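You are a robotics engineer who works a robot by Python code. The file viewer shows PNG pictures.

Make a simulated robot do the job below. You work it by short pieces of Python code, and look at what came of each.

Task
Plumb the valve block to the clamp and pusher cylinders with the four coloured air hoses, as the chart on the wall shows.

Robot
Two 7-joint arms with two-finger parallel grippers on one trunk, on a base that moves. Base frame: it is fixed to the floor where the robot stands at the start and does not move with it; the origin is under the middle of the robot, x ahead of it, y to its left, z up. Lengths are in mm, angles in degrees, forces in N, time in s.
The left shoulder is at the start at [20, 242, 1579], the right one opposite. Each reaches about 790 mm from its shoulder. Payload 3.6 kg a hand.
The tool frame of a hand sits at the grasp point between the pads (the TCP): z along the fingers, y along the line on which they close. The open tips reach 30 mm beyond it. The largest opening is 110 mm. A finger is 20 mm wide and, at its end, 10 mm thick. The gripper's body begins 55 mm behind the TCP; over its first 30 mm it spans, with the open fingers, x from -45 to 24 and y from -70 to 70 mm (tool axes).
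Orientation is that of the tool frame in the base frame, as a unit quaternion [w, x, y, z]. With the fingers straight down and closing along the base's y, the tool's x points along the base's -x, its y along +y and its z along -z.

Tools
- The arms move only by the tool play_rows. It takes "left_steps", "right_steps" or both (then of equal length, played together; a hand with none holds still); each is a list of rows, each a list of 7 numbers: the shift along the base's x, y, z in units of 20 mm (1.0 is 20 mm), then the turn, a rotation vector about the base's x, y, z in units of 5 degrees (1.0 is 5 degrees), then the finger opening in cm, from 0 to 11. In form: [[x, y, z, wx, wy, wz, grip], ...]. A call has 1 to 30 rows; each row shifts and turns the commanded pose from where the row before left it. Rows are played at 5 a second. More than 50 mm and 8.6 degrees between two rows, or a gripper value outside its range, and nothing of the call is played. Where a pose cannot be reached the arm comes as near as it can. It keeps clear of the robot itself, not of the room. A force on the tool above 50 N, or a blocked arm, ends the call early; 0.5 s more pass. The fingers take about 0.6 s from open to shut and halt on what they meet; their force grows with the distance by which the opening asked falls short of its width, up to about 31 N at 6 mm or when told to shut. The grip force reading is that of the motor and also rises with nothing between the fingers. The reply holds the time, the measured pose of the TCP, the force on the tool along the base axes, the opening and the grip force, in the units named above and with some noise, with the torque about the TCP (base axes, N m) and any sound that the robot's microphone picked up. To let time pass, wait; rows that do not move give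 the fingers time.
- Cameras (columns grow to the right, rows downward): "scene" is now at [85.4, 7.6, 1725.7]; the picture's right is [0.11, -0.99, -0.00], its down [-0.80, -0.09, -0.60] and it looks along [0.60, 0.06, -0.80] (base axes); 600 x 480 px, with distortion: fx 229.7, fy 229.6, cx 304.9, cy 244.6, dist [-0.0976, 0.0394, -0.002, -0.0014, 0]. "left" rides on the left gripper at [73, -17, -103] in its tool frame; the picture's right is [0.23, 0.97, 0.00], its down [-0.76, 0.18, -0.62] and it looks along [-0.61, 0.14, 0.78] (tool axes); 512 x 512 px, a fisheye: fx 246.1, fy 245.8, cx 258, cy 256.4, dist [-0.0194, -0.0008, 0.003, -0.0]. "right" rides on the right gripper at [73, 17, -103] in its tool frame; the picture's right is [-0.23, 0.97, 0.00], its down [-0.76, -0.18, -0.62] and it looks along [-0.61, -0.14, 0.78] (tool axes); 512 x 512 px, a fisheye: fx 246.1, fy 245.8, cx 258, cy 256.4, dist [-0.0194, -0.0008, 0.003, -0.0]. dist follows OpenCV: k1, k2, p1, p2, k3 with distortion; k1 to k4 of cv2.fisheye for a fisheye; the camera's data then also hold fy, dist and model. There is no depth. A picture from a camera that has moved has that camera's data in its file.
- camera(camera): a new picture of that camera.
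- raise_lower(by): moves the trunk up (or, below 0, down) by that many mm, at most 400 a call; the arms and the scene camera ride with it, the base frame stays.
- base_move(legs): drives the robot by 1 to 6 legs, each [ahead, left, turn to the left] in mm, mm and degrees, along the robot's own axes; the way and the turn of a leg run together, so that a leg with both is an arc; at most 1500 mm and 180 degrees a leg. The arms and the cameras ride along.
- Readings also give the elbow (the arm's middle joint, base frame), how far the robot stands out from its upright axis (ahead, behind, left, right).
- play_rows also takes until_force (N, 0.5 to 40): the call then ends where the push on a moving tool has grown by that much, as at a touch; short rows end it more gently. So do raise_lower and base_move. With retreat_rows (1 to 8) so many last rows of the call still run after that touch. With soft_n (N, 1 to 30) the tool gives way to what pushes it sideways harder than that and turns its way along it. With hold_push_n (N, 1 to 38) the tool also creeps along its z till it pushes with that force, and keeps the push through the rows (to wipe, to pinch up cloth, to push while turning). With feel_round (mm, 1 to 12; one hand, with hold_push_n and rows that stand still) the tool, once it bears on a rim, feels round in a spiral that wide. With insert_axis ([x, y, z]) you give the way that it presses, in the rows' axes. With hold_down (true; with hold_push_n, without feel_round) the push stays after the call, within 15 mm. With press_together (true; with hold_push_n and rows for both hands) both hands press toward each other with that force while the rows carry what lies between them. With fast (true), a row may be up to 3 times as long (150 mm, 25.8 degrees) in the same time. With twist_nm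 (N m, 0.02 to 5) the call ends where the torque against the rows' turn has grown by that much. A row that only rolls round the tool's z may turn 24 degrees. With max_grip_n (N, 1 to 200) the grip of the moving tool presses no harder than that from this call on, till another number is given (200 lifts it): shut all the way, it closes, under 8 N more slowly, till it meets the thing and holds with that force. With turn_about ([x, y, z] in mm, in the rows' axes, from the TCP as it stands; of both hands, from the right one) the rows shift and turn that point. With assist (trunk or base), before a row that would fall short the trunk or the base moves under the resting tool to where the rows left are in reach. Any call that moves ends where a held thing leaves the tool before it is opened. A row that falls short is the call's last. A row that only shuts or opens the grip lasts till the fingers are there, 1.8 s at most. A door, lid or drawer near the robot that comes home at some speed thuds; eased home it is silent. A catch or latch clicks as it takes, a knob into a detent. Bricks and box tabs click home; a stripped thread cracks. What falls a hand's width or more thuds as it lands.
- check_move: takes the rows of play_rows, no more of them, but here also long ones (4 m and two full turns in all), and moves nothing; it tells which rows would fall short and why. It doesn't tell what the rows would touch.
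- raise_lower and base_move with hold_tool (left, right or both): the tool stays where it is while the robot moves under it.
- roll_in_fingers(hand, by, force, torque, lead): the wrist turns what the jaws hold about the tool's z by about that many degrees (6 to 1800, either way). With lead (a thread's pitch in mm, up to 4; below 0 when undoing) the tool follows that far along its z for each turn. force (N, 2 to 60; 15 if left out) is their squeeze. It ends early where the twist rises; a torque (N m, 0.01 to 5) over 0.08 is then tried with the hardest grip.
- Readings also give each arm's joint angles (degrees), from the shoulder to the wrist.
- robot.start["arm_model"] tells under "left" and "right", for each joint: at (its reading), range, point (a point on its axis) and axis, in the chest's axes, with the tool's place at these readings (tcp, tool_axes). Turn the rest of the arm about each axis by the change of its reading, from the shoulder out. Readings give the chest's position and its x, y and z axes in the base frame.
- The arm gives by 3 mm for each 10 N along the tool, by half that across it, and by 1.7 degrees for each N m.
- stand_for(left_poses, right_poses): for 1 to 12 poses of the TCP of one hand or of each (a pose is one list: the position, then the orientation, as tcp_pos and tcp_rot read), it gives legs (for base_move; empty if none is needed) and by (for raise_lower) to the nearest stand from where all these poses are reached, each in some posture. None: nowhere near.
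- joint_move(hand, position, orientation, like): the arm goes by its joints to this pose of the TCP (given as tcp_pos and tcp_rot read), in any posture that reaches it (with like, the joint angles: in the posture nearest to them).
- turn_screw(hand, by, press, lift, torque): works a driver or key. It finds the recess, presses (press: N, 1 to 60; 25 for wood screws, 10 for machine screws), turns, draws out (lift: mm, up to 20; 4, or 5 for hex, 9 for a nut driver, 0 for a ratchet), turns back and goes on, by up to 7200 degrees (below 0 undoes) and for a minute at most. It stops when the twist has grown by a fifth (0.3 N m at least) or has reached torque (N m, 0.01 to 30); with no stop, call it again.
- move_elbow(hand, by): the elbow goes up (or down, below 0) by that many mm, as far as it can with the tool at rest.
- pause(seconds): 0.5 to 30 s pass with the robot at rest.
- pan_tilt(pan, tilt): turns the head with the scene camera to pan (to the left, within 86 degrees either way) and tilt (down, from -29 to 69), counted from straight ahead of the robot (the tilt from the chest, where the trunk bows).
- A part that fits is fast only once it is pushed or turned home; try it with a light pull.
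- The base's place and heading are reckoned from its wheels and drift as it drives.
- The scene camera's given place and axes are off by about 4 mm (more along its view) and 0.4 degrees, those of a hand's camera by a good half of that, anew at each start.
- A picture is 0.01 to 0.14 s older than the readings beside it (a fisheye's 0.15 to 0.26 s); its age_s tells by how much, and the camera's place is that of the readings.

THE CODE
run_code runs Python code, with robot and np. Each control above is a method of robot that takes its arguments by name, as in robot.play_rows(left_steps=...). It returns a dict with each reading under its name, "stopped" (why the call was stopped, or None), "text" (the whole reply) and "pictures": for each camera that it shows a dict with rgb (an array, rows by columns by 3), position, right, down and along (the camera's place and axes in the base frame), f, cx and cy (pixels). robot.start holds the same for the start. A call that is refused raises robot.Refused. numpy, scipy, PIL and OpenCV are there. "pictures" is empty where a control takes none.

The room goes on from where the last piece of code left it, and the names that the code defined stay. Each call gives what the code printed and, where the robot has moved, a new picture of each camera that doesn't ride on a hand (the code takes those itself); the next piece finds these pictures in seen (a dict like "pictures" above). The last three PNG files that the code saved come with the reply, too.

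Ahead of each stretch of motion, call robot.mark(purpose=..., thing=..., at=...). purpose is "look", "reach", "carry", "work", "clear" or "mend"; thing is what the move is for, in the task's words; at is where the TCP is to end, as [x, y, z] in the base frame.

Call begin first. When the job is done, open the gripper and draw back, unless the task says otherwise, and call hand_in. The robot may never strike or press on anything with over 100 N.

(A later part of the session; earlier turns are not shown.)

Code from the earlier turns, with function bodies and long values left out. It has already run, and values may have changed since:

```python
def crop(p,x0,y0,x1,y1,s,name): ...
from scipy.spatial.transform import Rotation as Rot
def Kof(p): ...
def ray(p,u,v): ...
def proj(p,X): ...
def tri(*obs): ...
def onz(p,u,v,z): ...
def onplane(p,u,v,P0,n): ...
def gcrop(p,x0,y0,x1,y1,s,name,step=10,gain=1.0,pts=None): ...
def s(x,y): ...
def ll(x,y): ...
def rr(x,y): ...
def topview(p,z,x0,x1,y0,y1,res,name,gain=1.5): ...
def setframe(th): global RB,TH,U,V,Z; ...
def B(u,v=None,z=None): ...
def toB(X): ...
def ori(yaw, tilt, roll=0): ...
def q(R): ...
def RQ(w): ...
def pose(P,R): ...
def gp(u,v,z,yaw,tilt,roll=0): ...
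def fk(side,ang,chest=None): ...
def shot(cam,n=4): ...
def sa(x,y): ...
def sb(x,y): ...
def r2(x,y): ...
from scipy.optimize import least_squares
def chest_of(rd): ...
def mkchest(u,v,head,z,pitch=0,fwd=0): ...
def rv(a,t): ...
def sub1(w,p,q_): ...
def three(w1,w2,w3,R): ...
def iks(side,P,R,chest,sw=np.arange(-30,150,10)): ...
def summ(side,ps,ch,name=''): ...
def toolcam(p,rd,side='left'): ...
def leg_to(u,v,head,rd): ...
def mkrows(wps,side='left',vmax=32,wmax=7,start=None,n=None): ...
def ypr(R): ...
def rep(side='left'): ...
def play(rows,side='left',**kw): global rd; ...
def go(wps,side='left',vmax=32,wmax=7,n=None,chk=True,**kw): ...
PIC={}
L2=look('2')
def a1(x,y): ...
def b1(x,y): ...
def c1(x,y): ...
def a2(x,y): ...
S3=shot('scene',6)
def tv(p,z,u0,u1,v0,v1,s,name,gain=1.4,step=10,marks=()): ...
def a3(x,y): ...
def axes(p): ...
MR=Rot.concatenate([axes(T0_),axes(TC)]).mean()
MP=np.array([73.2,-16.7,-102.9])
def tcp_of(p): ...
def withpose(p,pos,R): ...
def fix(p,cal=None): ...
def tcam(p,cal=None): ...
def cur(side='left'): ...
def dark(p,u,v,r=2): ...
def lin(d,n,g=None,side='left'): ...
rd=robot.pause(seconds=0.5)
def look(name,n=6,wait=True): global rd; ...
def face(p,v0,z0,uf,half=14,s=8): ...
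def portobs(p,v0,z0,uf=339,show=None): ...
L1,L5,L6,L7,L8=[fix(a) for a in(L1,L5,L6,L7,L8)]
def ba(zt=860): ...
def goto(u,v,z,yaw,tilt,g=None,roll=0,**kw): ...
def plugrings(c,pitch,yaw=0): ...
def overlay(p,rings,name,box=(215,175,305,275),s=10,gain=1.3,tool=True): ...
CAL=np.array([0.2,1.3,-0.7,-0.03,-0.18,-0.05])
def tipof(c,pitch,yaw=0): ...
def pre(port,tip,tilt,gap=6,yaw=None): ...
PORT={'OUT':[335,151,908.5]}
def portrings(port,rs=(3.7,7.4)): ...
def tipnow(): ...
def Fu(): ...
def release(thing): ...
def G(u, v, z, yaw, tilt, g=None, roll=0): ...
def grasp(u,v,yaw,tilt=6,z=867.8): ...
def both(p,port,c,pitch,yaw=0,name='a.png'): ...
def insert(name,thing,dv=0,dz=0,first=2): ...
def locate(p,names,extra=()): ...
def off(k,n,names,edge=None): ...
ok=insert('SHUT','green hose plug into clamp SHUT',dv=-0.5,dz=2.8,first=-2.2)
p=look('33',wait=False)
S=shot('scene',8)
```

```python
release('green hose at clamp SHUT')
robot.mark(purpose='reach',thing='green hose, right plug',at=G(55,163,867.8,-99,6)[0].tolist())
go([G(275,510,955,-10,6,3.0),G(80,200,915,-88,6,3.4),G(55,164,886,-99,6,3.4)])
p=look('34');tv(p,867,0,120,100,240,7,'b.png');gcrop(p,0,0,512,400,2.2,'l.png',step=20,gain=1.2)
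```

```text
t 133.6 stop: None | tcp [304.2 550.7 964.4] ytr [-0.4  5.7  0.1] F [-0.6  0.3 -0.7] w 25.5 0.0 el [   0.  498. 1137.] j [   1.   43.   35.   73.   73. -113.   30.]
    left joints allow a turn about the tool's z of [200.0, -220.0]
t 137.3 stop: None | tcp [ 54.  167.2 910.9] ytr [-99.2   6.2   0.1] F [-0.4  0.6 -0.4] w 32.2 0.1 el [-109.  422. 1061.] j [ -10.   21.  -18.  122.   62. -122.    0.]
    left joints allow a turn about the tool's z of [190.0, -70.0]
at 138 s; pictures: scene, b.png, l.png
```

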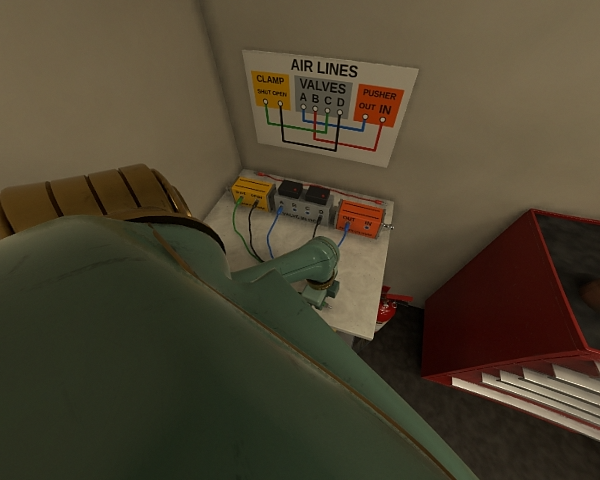

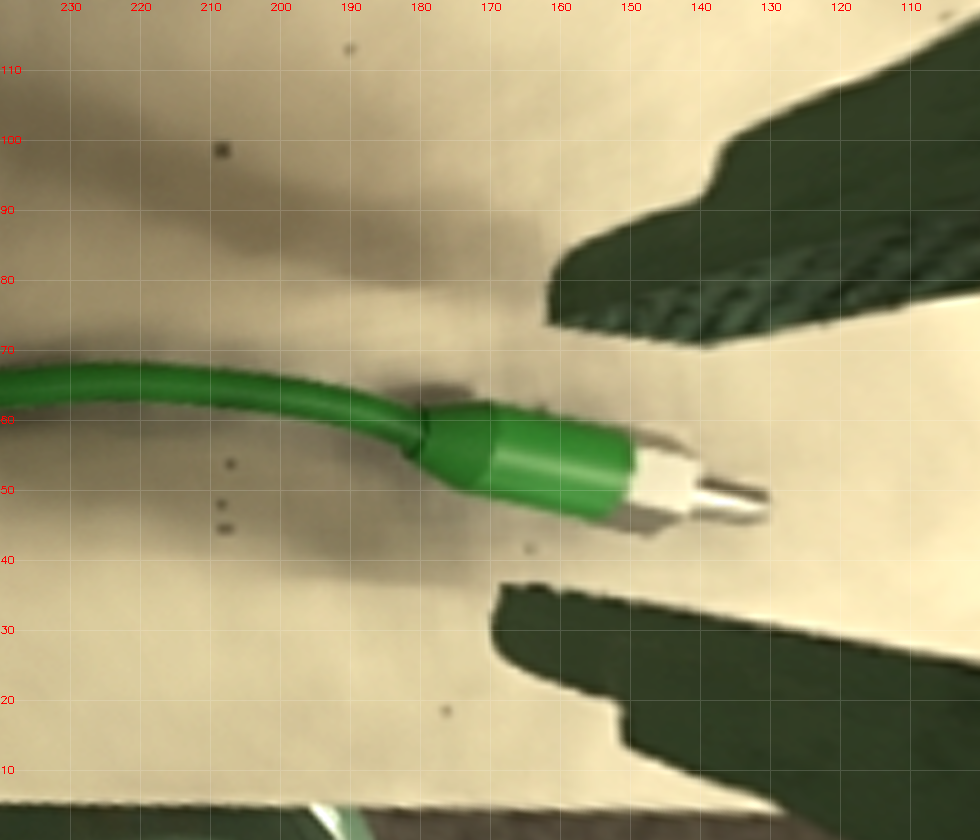

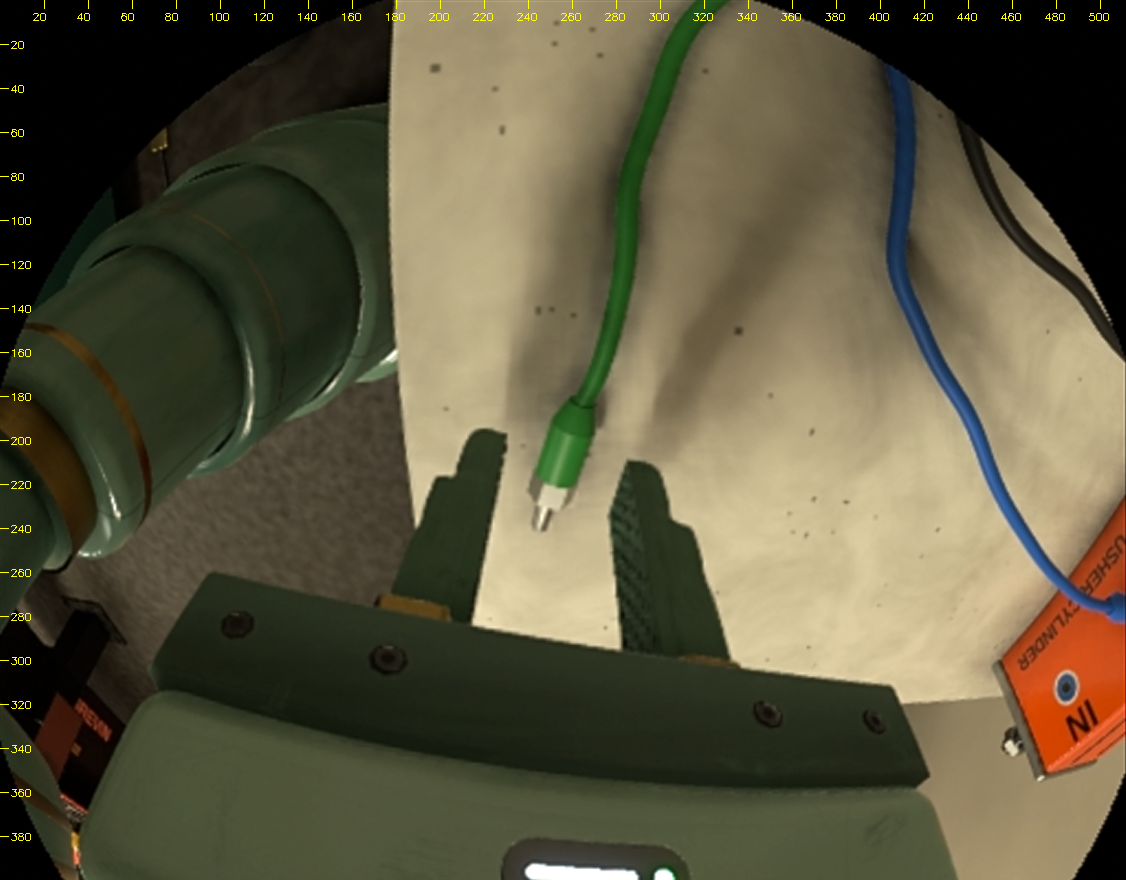

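```python
grasp(54.6,163.8,-101)
assert 12<rd['left_grip_width']<15
zc=toB(cur()[0])[2]-866.7;print(zc);C=[0,0,25.5]
TIP=tipof(C,6,0.5)
robot.mark(purpose='carry',thing='green hose to valve C',at=pre(PORT['C'],TIP,6)[0].tolist())
go([G(56,172,885,-98,6),G(75,222,918,-72,6),G(140,270,962,-38,6),G(228,293,960,-10,6),G(278,296,918,-2,6),pre(PORT['C'],TIP,6,8)],vmax=24)
p=look('35');gcrop(p,0,0,512,400,2.2,'l.png',step=20,gain=1.3);both(p,PORT['C'],C,6,0.5)
S=shot('scene',8);gcrop(S,200,150,410,340,5.5,'b.png',gain=1.6)
```

```text
t 138.9 stop: None | tcp [ 55.3 166.4 891. ] ytr [-101.1    5.8   -0.1] F [ 0.8 -0.6  1.2] w 32.2 0.0 el [-105.  421. 1063.] j [ -10.   21.  -18.  118.   59. -117.   -5.]
    left joints allow a turn about the tool's z of [190.0, -70.0]
t 140.0 stop: None | tcp [ 53.6 167.7 890.7] ytr [-101.2    5.8   -0.1] F [ 0.3  1.  -0.1] w 13.3 31.1 el [-105.  421. 1063.] j [ -10.   21.  -19.  119.   59. -118.   -5.]
    left_mean force [0.26, 0.14, 0.58]
    right_mean force [-0.11, -0.13, 0.02]
    left joints allow a turn about the tool's z of [190.0, -70.0]
24.014286048433064
t 144.0 stop: None | tcp [296.9 295.7 933.8] ytr [-0.9  6.1 -0. ] F [-0.1 -0.1 -0.1] w 12.7 31.0 el [   7.  396. 1085.] j [  12.   26.    8.   89.   63. -120.   62.]
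    left joints allow a turn about the tool's z of [240.0, -220.0]
tip [331.8 294.7 908.4] port [337.25055000000003, 296.4, 908.0]
at 144 s; pictures: scene, l.png, a.png, b.png
```

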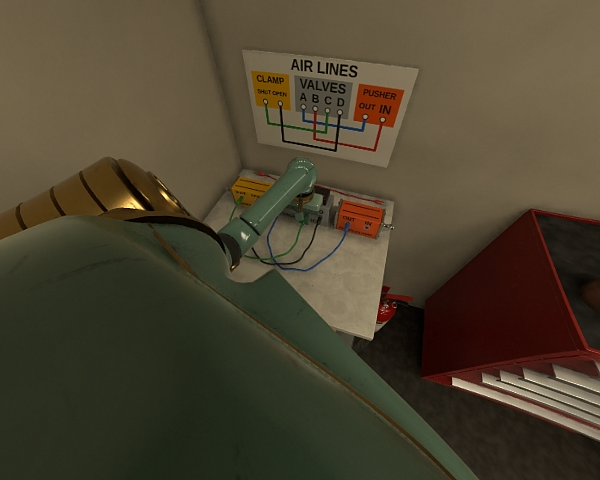

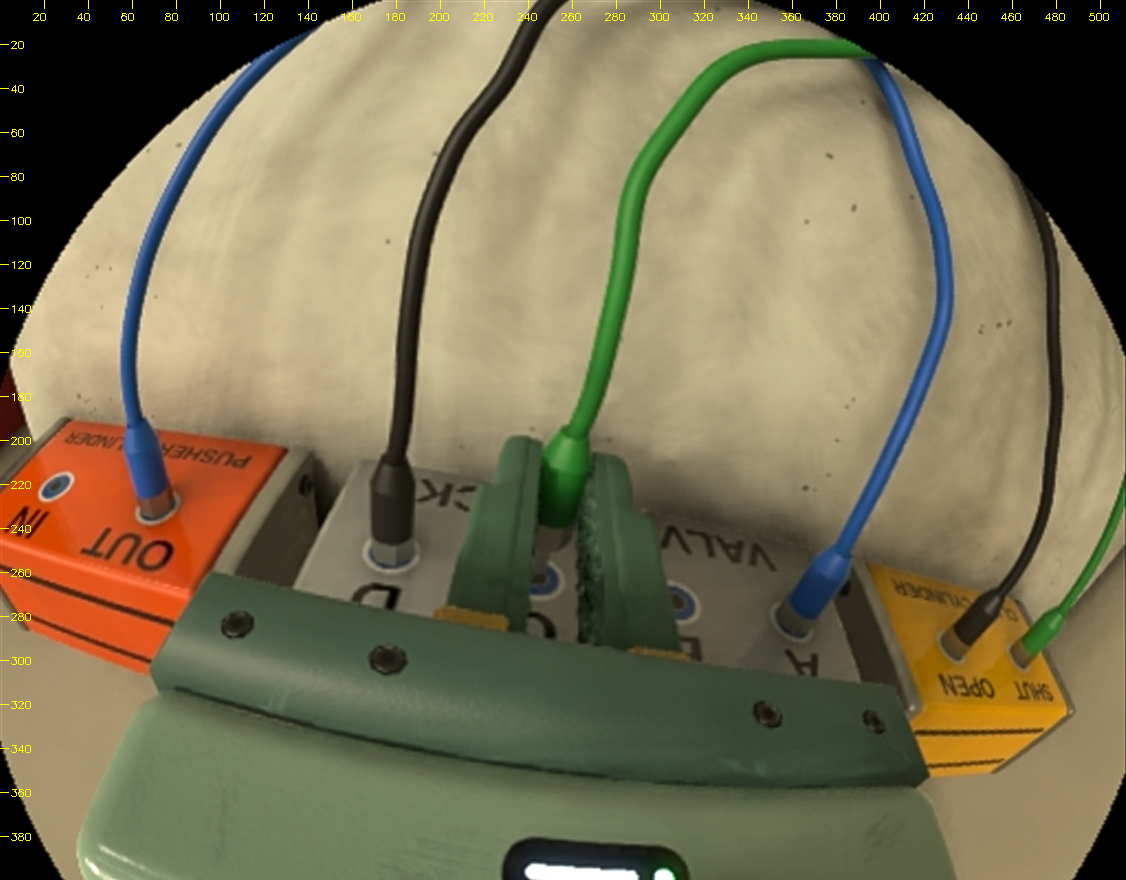

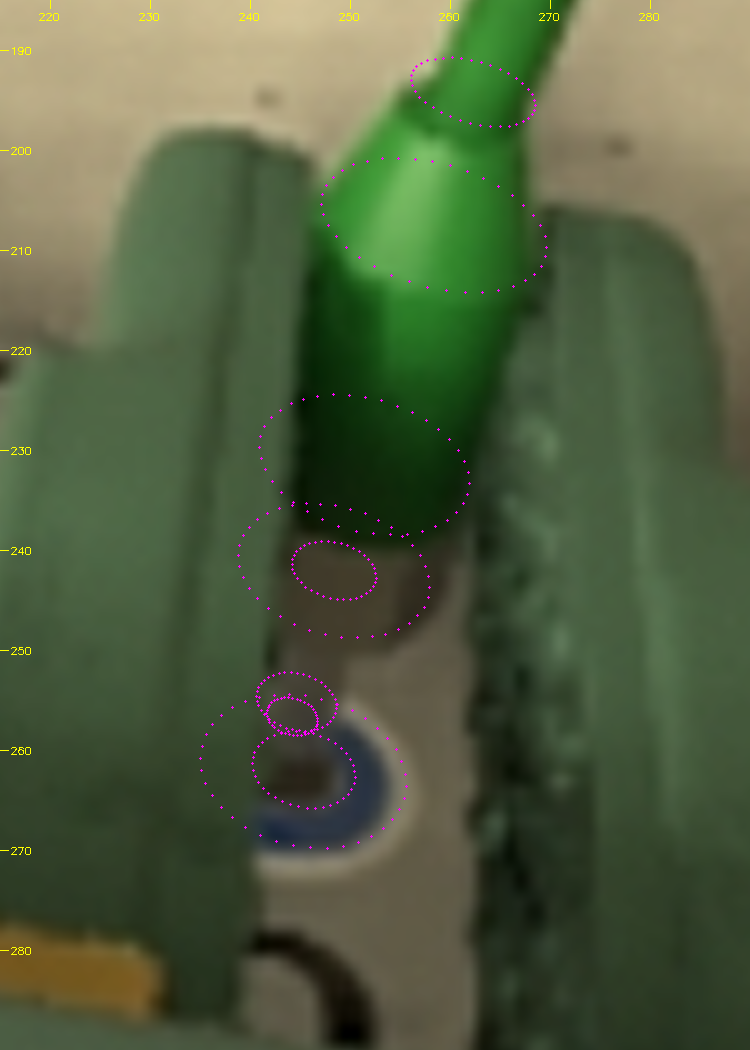

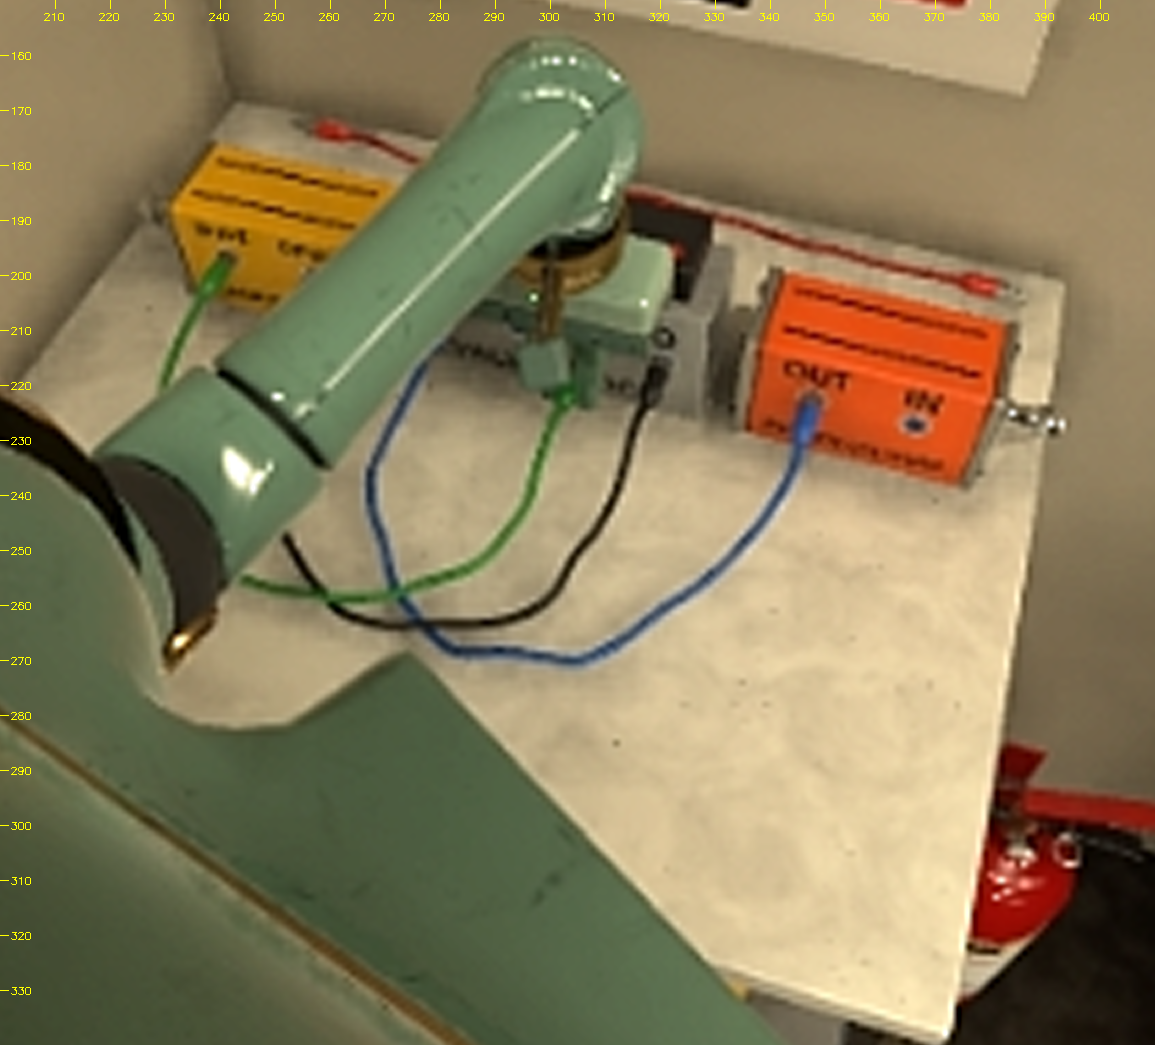

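```python
e=off('35','C',['IN'],(256.8,272.6))
dv=e[1]+.3+.014*e[0];dz=e[2]+2.5;print(dv,dz)
assert abs(dv)<1.5 and abs(dz)<1.5
ok=insert('C','green hose plug into valve C',dv=dv,dz=max(dz,0),first=1.5);print(ok)
p=look('36',wait=False);gcrop(p,215,185,295,295,6,'a.png',gain=1.8)
```

```text
IN [ 90.1 908.5   7.1]
   corr [-2.   0.8  1. ] res [ 0.1 -0.1 -0.1  0.1]
35 C port-grasp point [22.   0.4 -2.8] -> dv 1.0 dz -0.6
1.0248742890678377 -0.2970085946216159
t 146.0 stop: None | tcp [310.6 296.2 932. ] ytr [-0.8  5.8 -0. ] F [-5.2  0.5 -0.5] w 12.7 30.5 el [  20.  391. 1087.] j [  15.   26.    7.   85.   62. -119.   60.]
    left joints allow a turn about the tool's z of [240.0, -210.0]
tip [345.7 295.4 906.5]
t 147.5 stop: None | tcp [316.6 296.3 933.2] ytr [-0.8  4.8  0.1] F [-26.7   1.3   1.9] w 12.7 31.4 el [  33.  386. 1095.] j [  18.   26.    6.   81.   62. -119.   59.]
    left joints allow a turn about the tool's z of [240.0, -210.0]
    heard snap
tip [351.2 295.5 907. ]
t 148.6 stop: None | tcp [316.  296.2 932.4] ytr [-0.6  6.3  0. ] F [ 7.5  1.3 -4.5] w 12.7 30.5 el [  24.  394. 1089.] j [  16.   26.    7.   85.   62. -118.   60.]
    left joints allow a turn about the tool's z of [240.0, -210.0]
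tip [351.3 295.5 907.2] pull 7.522209611368683
True
at 149 s; pictures: scene, a.png
```

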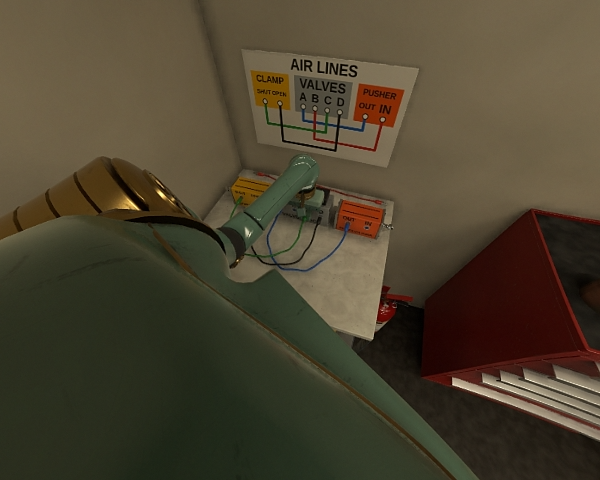

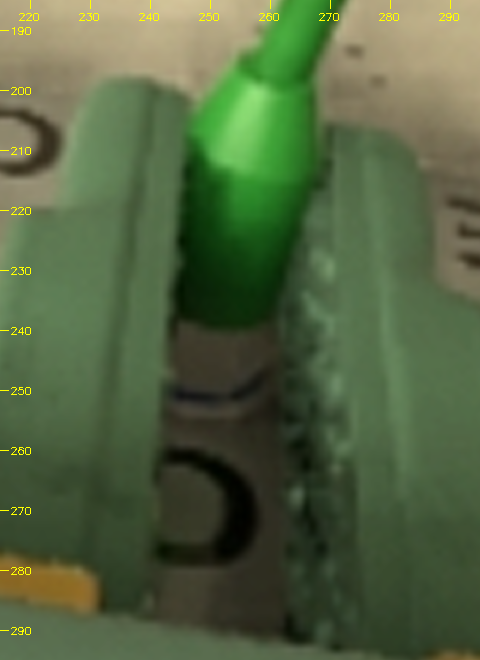

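```python
release('green hose at valve C')
L1f=fix(L1);tv(L1f,867,380,580,-10,260,4,'a.png',gain=1.2);tv(fix(L2),867,380,580,420,690,4,'b.png',gain=1.3)
for n,a,z in [('wall edge',(560,897),860),('wall edge2',(1110,772),860),('pusher back R',(365,748),943),('pusher back L',(965,618),943)]:
    print(n,toB(onz(L1f,200+a[0]/8,180+a[1]/8,z)))
def one(w):
    P,R=cur();return [[*map(float,(w[0]-P)/20),*map(float,(w[1]*R.inv()).as_rotvec(degrees=True)/5),5]]
for a in [(478,55,868,-90,6),(478,55,868,-90,15),(478,55,1000,-90,15),(478,400,868,75,6)]:
    print(a,robot.check_move(left_steps=one(G(*a)))['text']);print('   ',robot.stand_for(left_poses=[pose(*G(*a)[:2])])['text'])
print(toB(fk('left',rd['left_joint angles'],chest_of(rd))[2][1]),rd['trunk travel left (down, up)'])
```

```text
t 150.2 stop: None | tcp [303.6 295.5 963.1] ytr [-0.7  6.3 -0. ] F [-0.5  0.2 -0.3] w 25.5 0.1 el [  19.  388. 1091.] j [  15.   26.    9.   92.   67. -128.   67.]
    left joints allow a turn about the tool's z of [250.0, -220.0]
wall edge [547.3  59.4 860. ]
wall edge2 [547.1 229.4 860. ]
pusher back R [400.3  50.9 943. ]
pusher back L [402.7 186.9 943. ]
(478, 55, 868, -90, 6) left hand would fall short: row 1 (row 1: the arm is stretched; short by 115.0 mm and 33.0 degrees; the last pose is in reach with the trunk moved by -350.0 mm; with assist the robot looks for a place from which the rows are in reach)
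    legs: [[0.0, 0.0, -30.0]]
by: -400.0
(478, 55, 868, -90, 15) left hand would fall short: row 1 (row 1: the arm is stretched; short by 103.0 mm and 30.0 degrees; the last pose is in reach with the trunk moved by -300.0 mm; with assist the robot looks for a place from which the rows are in reach)
    legs: [[0.0, 0.0, -15.0]]
by: -400.0
(478, 55, 1000, -90, 15) left hand would fall short: row 1 (row 1: the arm is stretched; short by 63.0 mm and 18.0 degrees; the last pose is in reach with the trunk moved by -200.0 mm; with assist the robot looks for a place from which the rows are in reach)
    legs: [[225.0, -225.0, 0.0], [0.0, 0.0, -15.0]]
by: -200.0
(478, 400, 868, 75, 6) left hand would fall short: row 1 (row 1: the arm is stretched; short by 60.0 mm and 21.0 degrees; the last pose is in reach with the trunk moved by -250.0 mm; with assist the robot looks for a place from which the rows are in reach)
    legs: [[-75.0, 150.0, 0.0], [0.0, 0.0, -15.0]]
by: -300.0
[-129.5  314.8 1355.1] [-468.0, 295.0]
at 150 s; pictures: scene, a.png, b.png
```

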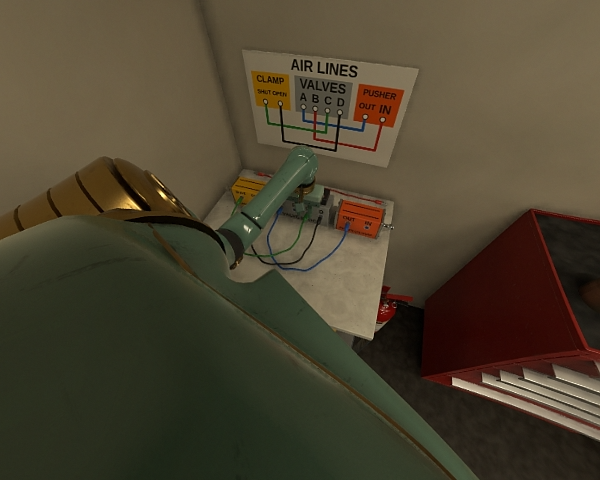

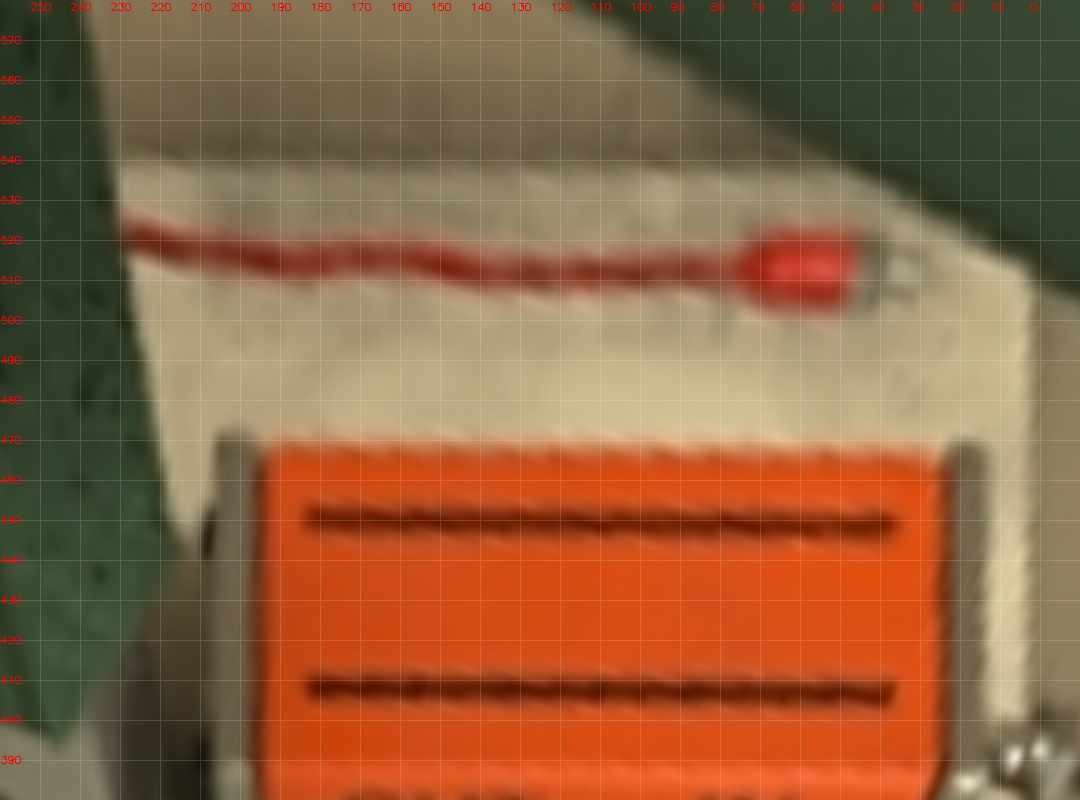

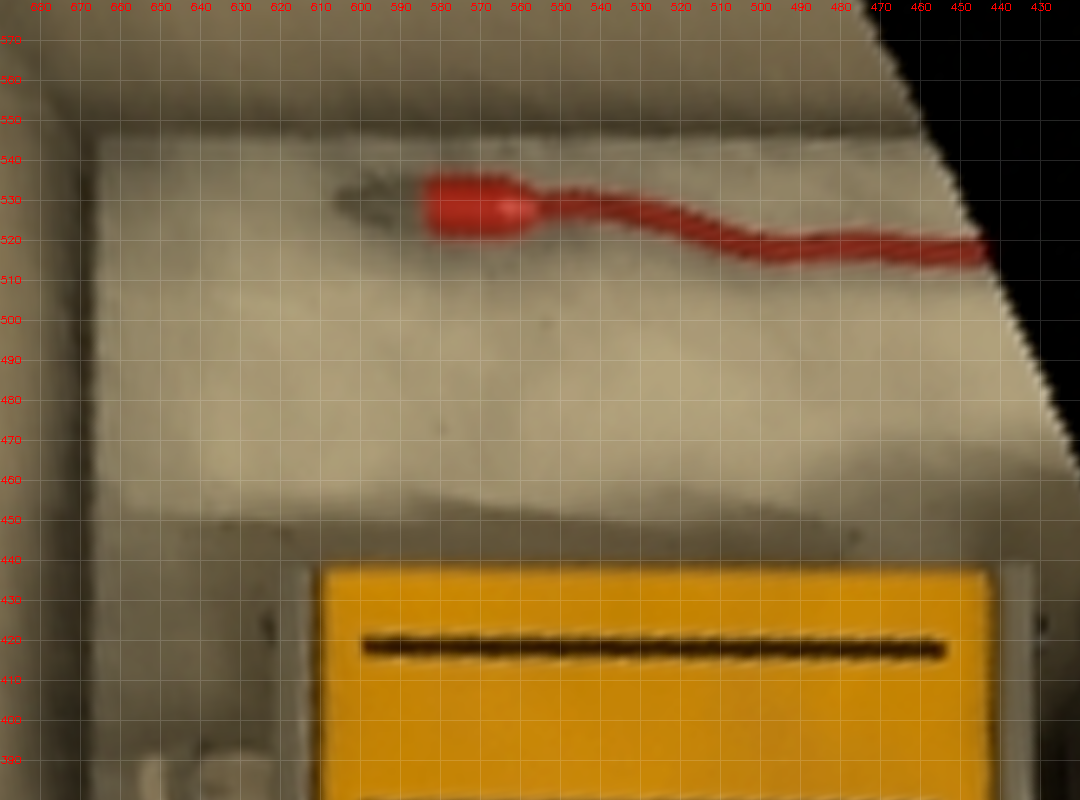

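```python
Rr=shot('right',3);gcrop(Rr,0,0,512,400,2,'a.png',gain=2,step=50,pts=[B(-554,-430,0),B(-700,-200,0),B(-400,-520,0)])
gcrop(PIC['34'],0,100,200,420,3,'b.png',gain=2.5,step=50,pts=[B(-554,-430,0),B(-700,-200,0),B(-400,-520,0),B(-554,-430,750)])
ch=mkchest(-307,160,-60,1155,5,33);print(toB(fk('left',[0]*7,ch)[2][1]))
for a in [(478,55,868,-90,12),(478,55,1020,-90,12),(380,60,1030,-60,12),(260,88,980,-10,12),(295,88,908,0,12),(478,400,868,75,12),(478,400,1040,75,12),(380,380,1060,45,12),(260,344,1000,0,12),(295,344,908,0,12),(300,296,940,0,6)]:
    summ('left',pose(*G(*a)[:2]),ch,str(a))
```

```text
[ -71.2  235.6 1153.5]
l (478, 55, 868, -90, 12) d=570  | j6-1 sw -30..130 n17 [  50   49    4   49   84 -122  -19] el [ 216  214 1031] | j6+1 sw -30..140 n15 [ 52  42  20  49 155 130  65] el [ 207  184 1019]
l (478, 55, 1020, -90, 12) d=570  | j6-1 sw 10..120 n15 [  72   56  -11   49  107 -149    4] el [ 238  209 1110] | j6+1 sw 10..140 n14 [ 71  52  -2  49 148 156  53] el [ 235  194 1103]
l (380, 60, 1030, -60, 12) d=458  | j6-1 sw 50..140 n10 [  42   68   -1   92  133 -153   67] el [ 226  298 1076] | j6+1 sw 60..140 n9 [  44   75  -10   92 -156  137  133] el [ 227  318 1103]
l (260, 88, 980, -10, 12) d=321  | j6-1 sw 60..140 n10 [  11   68   16  127  144 -164  151] el [ 202  348 1048] | j6+1 sw 70..140 n9 [   3   76   18  127 -159  140 -155] el [ 206  366 1087]
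l (295, 88, 908, 0, 12) d=355  | j6-1 sw 60..140 n9 [   5   62   12  119  114 -144  134] el [ 184  350 1013] | j6+1 sw 70..140 n8 [   1   70   11  119 -164  130 -146] el [ 195  364 1051]
l (478, 400, 868, 75, 12) d=556  | j6-1 sw -30..140 n22 [   8   59   51   56   67 -132  122] el [ 184  353 1014] | j6+1 sw 0..140 n16 [   8   59   51   56  151  132 -154] el [ 184  353 1014]
l (478, 400, 1040, 75, 12) d=559  | j6-1 sw -30..140 n13 [ -16   82   61   55  111 -155  147] el [ 203  386 1133] | j6+1 sw -30..140 n10 [ -16   82   61   55  158  156 -166] el [ 203  386 1133]
l (380, 380, 1060, 45, 12) d=449  | j6-1 sw 70..140 n8 [ 102  117  -71   95  136 -148  137] el [ 122  483 1149] | j6+1 sw 70..140 n8 [ 102  117  -71   95 -164  148 -163] el [ 122  483 1149]
l (260, 344, 1000, 0, 12) d=311  | j6-1 sw 60..110 n7 [ -58   43   96  129  141 -150  107] el [  36  514 1059] | j6+1 sw 60..110 n6 [ -58   43   96  129 -163  150  164] el [  36  514 1059]
l (295, 344, 908, 0, 12) d=341  | j6-1 sw 50..140 n13 [ -37   36   75  122  116 -147   92] el [ 33 471 975] | j6+1 sw 80..140 n7 [ 111  138 -101  122 -142  106 -169] el [  27  526 1090]
l (300, 296, 940, 0, 6) d=354  | j6-1 sw 60..140 n11 [ -44   50   74  119  130 -147  107] el [  87  477 1031] | j6+1 sw 80..140 n7 [ 109  127  -96  119 -139  117 -167] el [  82  505 1111]
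at 150 s; pictures: a.png, b.png
```

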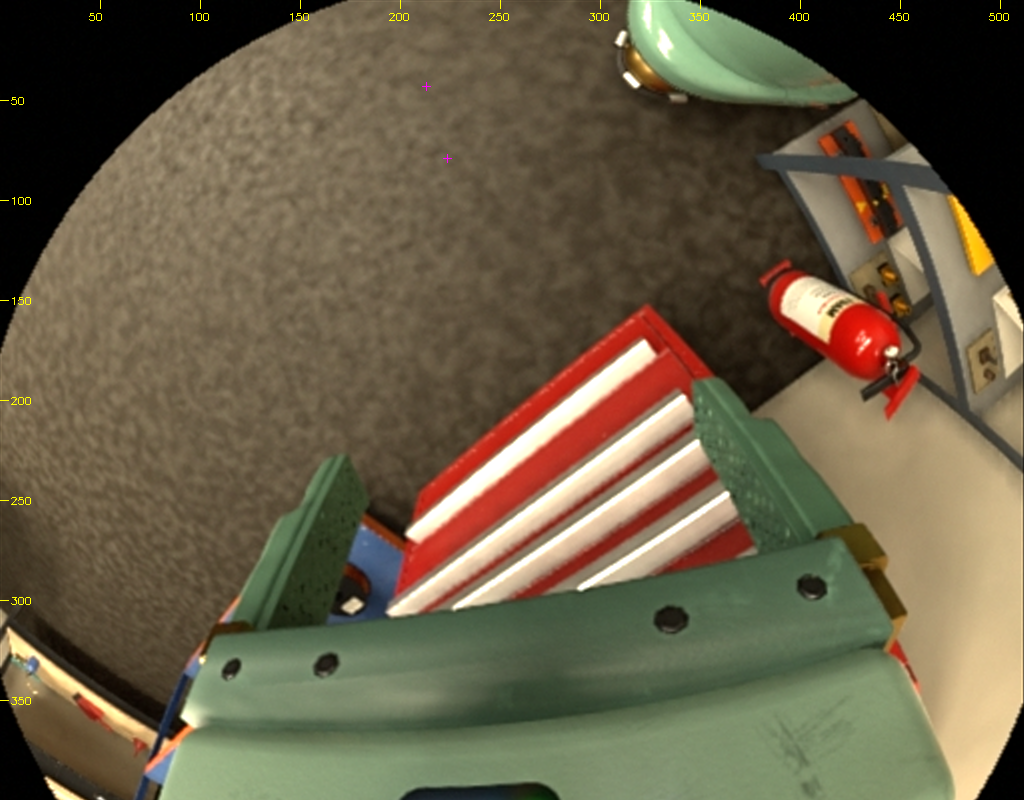

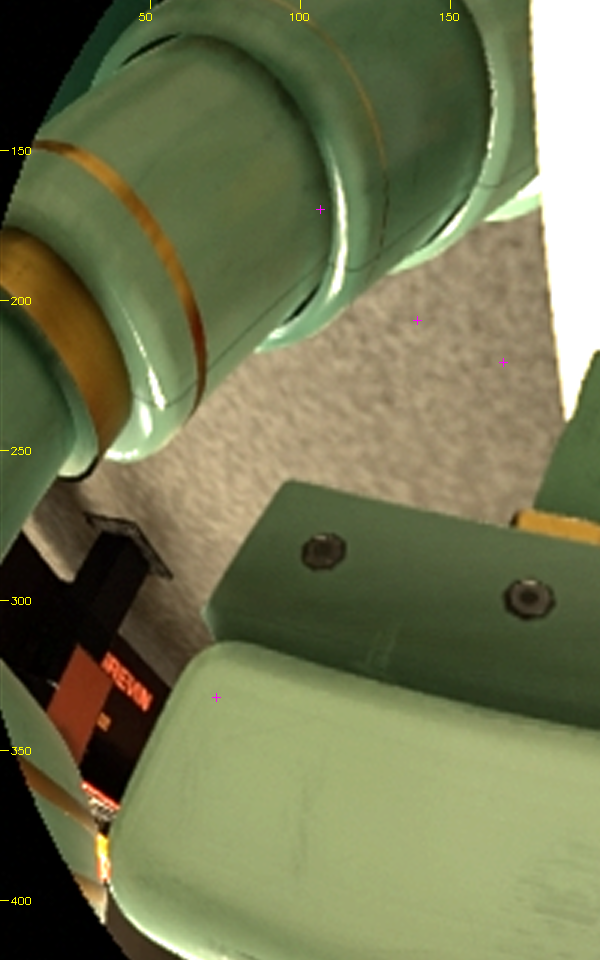

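```python
lg=leg_to(-308,160,-60,rd);print(lg)
robot.mark(purpose='reach',thing='red hose, right plug',at=G(478,58,868,-90,10)[0].tolist())
rd=robot.base_move(legs=[lg],hold_tool='left');rep()
print(toB([*rd['robot x, y, heading'][:2],0]),rd['robot x, y, heading'],toB(fk('left',rd['left_joint angles'],chest_of(rd))[2][1]))
p=look('37');gcrop(p,0,0,512,400,2.2,'l.png',step=20,gain=1.3,pts=[B(a) for a in PORT.values()])
```

```text
[-41.940386049286936, 4.290698121699154, -29.799999999999997]
t 154.9 stop: None | tcp [302.5 296.1 962.5] ytr [-1.   6.2 -0.2] F [ 0.2  0.3 -0.1] w 25.5 0.1 el [  16.  398. 1098.] j [ -19.   27.   50.  103.   76. -124.   66.]
[-303.   157.4    0. ] [206.1, 73.5, -74.9] [ -81.1  246.7 1353.7]
at 155 s; pictures: scene, l.png
```

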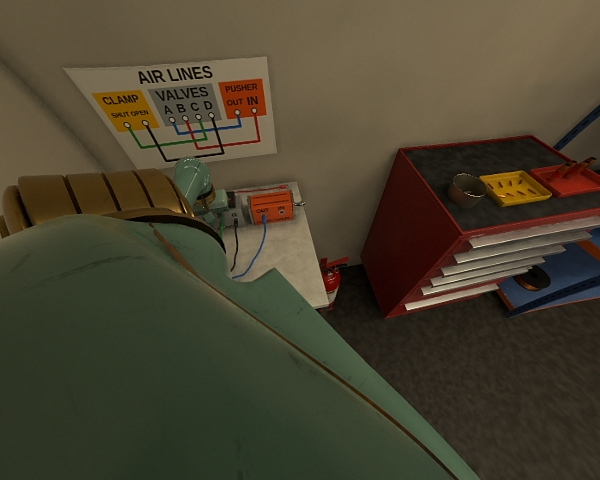

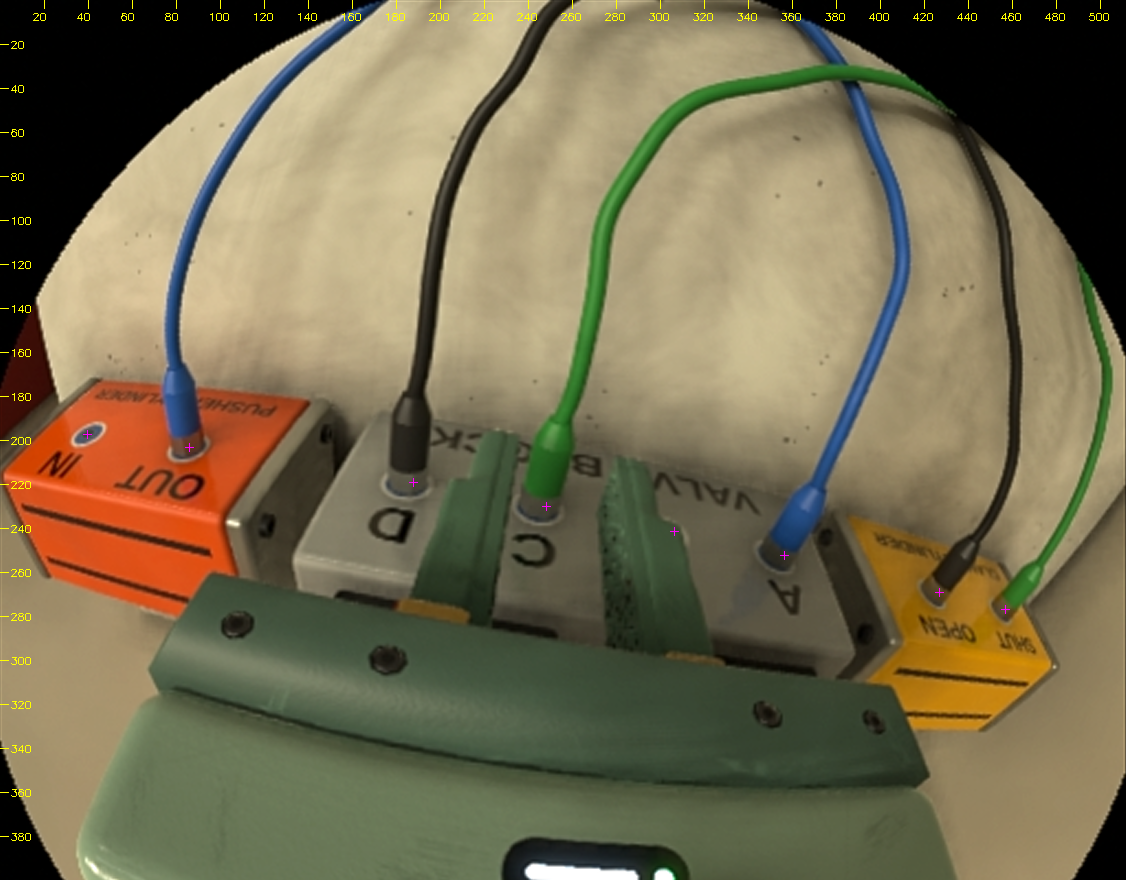

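```python
go([G(300,285,1000,-6,6,3.5),G(370,170,1075,-50,8,7),G(468,58,1085,-91,10,8.8)])
p=look('38');gcrop(p,0,0,512,400,2.2,'l.png',step=20,gain=1.3);tv(p,867,380,580,-20,200,4.5,'a.png',gain=1.3)
print(toB(fk('left',rd['left_joint angles'],chest_of(rd))[2][[1,3,5]]))
```

```text
t 159.5 stop: None | tcp [ 466.1   60.7 1108.9] ytr [-91.1   9.9   0.1] F [-0.3  0.1  0.3] w 86.5 0.0 el [ 208.  209. 1239.] j [  52.   48.    3.   47.   82. -127.  -17.]
    left joints allow a turn about the tool's z of [150.0, -230.0]
[[ -81.1  247.  1353.7]
 [ 208.8  209.9 1240.6]
 [ 468.1   94.4 1297.3]]
at 160 s; pictures: scene, l.png, a.png
```

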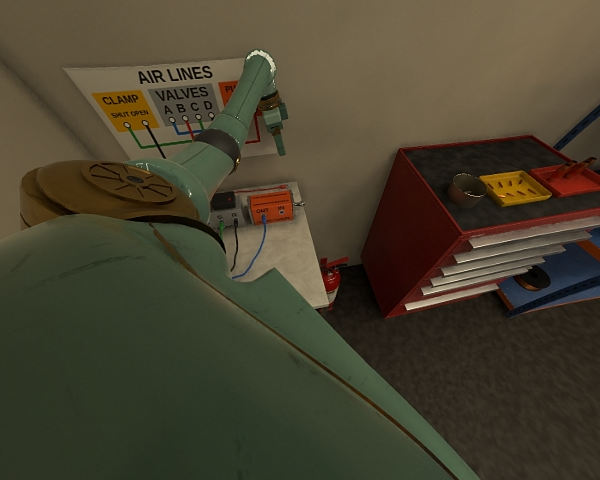

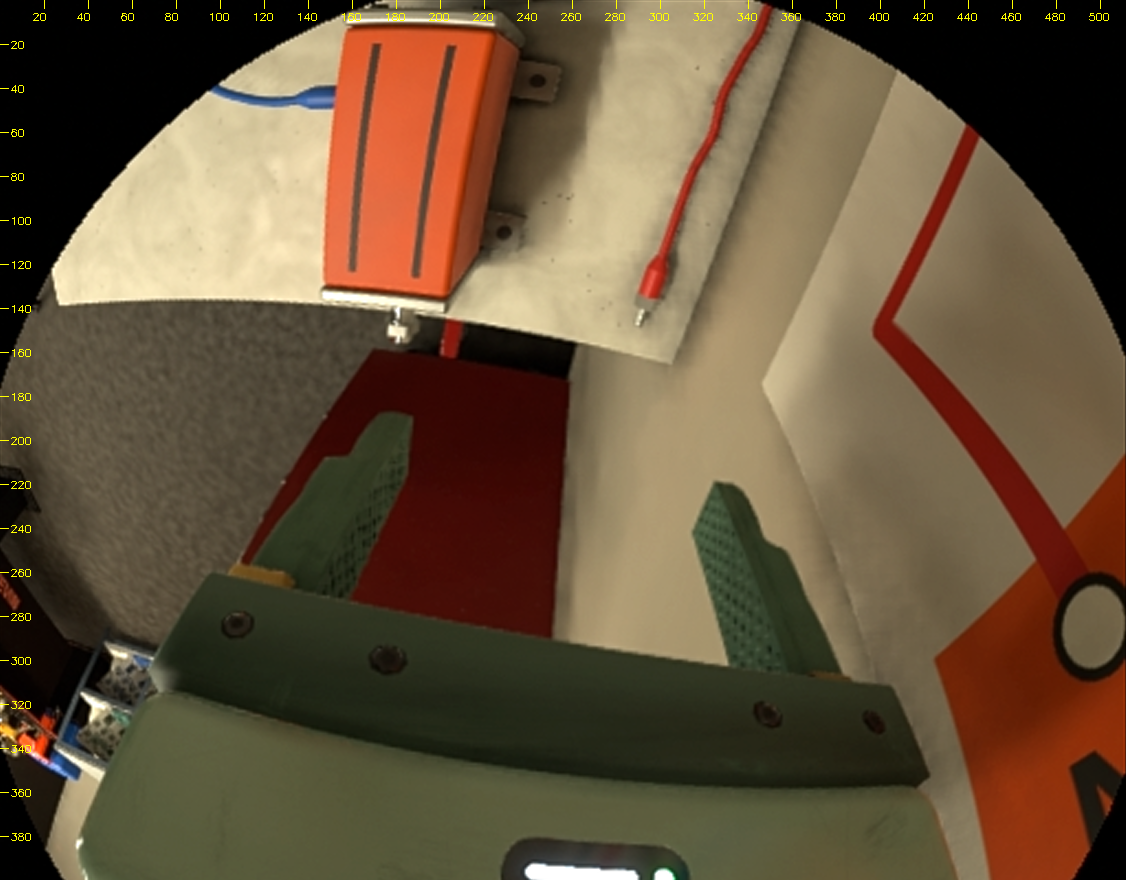

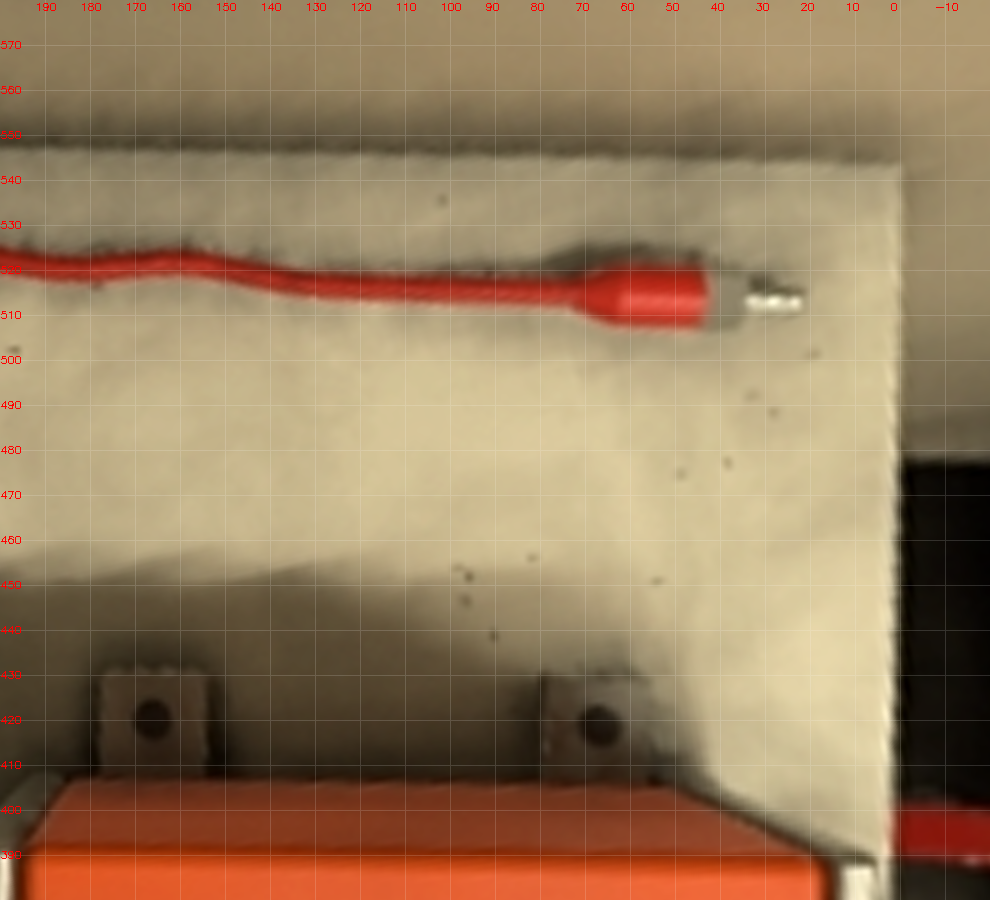

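```python
Sx=shot('scene',6);gcrop(Sx,230,40,310,170,8,'a.png',gain=1.8,pts=fk('left',rd['left_joint angles'],chest_of(rd))[2][5:])
gcrop(S3,350,130,410,180,10,'b.png',gain=1.5)
print(proj(S3,B(257,130,1124)),np.linalg.norm(B(257,130,1124)-S3['position']))
for a,b in [((878/2.2,333/2.2),(374.7,155.3)),((762/2.2,385/2.2),(387,167))]:
    X,e=tri((PIC['38'],*a),(S3,*b));print(toB(X),e)
```

```text
[[361.4 190.4]] 580.1352197624282
[ 565.3  113.1 1031.5] [1.0, 1.0]
[ 544.9   64.1 1007.3] [1.8, 1.8]
at 160 s; pictures: a.png, b.png
```

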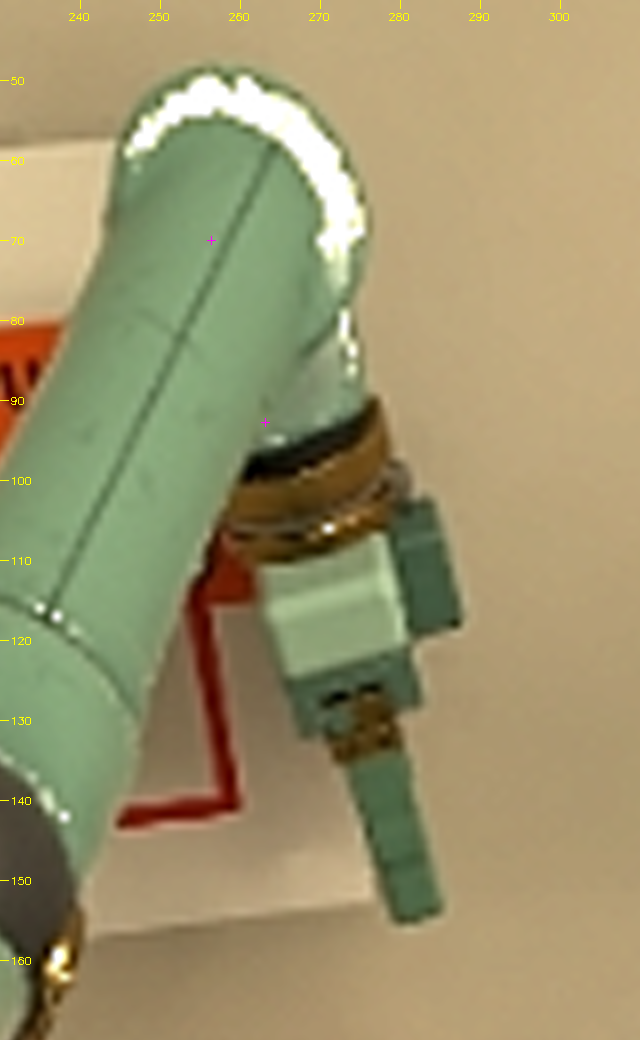

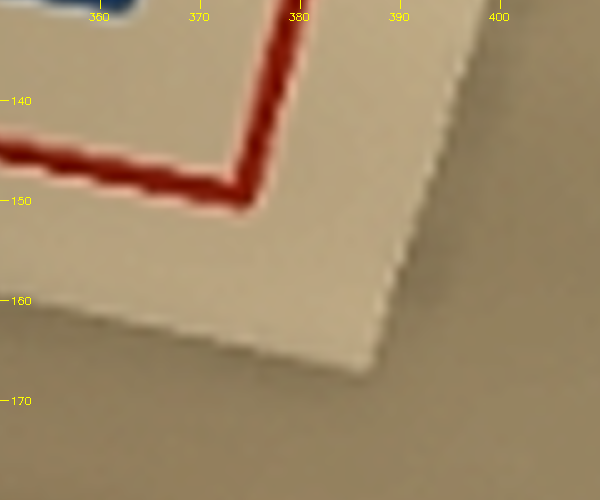

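```python
go([G(477,56,1078,-91,10,7.8)],n=2)
rd=robot.raise_lower(by=-185);rep()
p=look('39');gcrop(p,0,0,512,400,2.2,'l.png',step=20,gain=1.3);tv(p,867,395,565,-10,140,6,'a.png',gain=1.3)
print(toB(fk('left',rd['left_joint angles'],chest_of(rd))[2][[1,3,5]]),rd['right_tcp_pos'],rd['right_force'])
```

```text
t 160.8 stop: None | tcp [ 477.2   61.  1101.5] ytr [-90.8  10.   -0.2] F [ 0.6  0.6 -0.3] w 77.9 0.0 el [ 212.  200. 1254.] j [  57.   48.    0.   39.   77. -121.  -24.]
    left joints allow a turn about the tool's z of [150.0, -200.0]
t 163.7 stop: None | tcp [476.9  61.5 916.7] ytr [-90.8  10.1  -0.3] F [ 0.2  0.4 -0.1] w 77.9 0.0 el [ 226.  224. 1042.] j [  47.   55.    3.   58.   95. -128.  -12.]
[[ -57.4  209.3 1166.6]
 [ 229.8  223.2 1041.8]
 [ 481.9   95.5 1104.3]] [-192.8, -437.5, 790.1] [0.1, 0.6, 0.5]
at 164 s; pictures: scene, l.png, a.png
```

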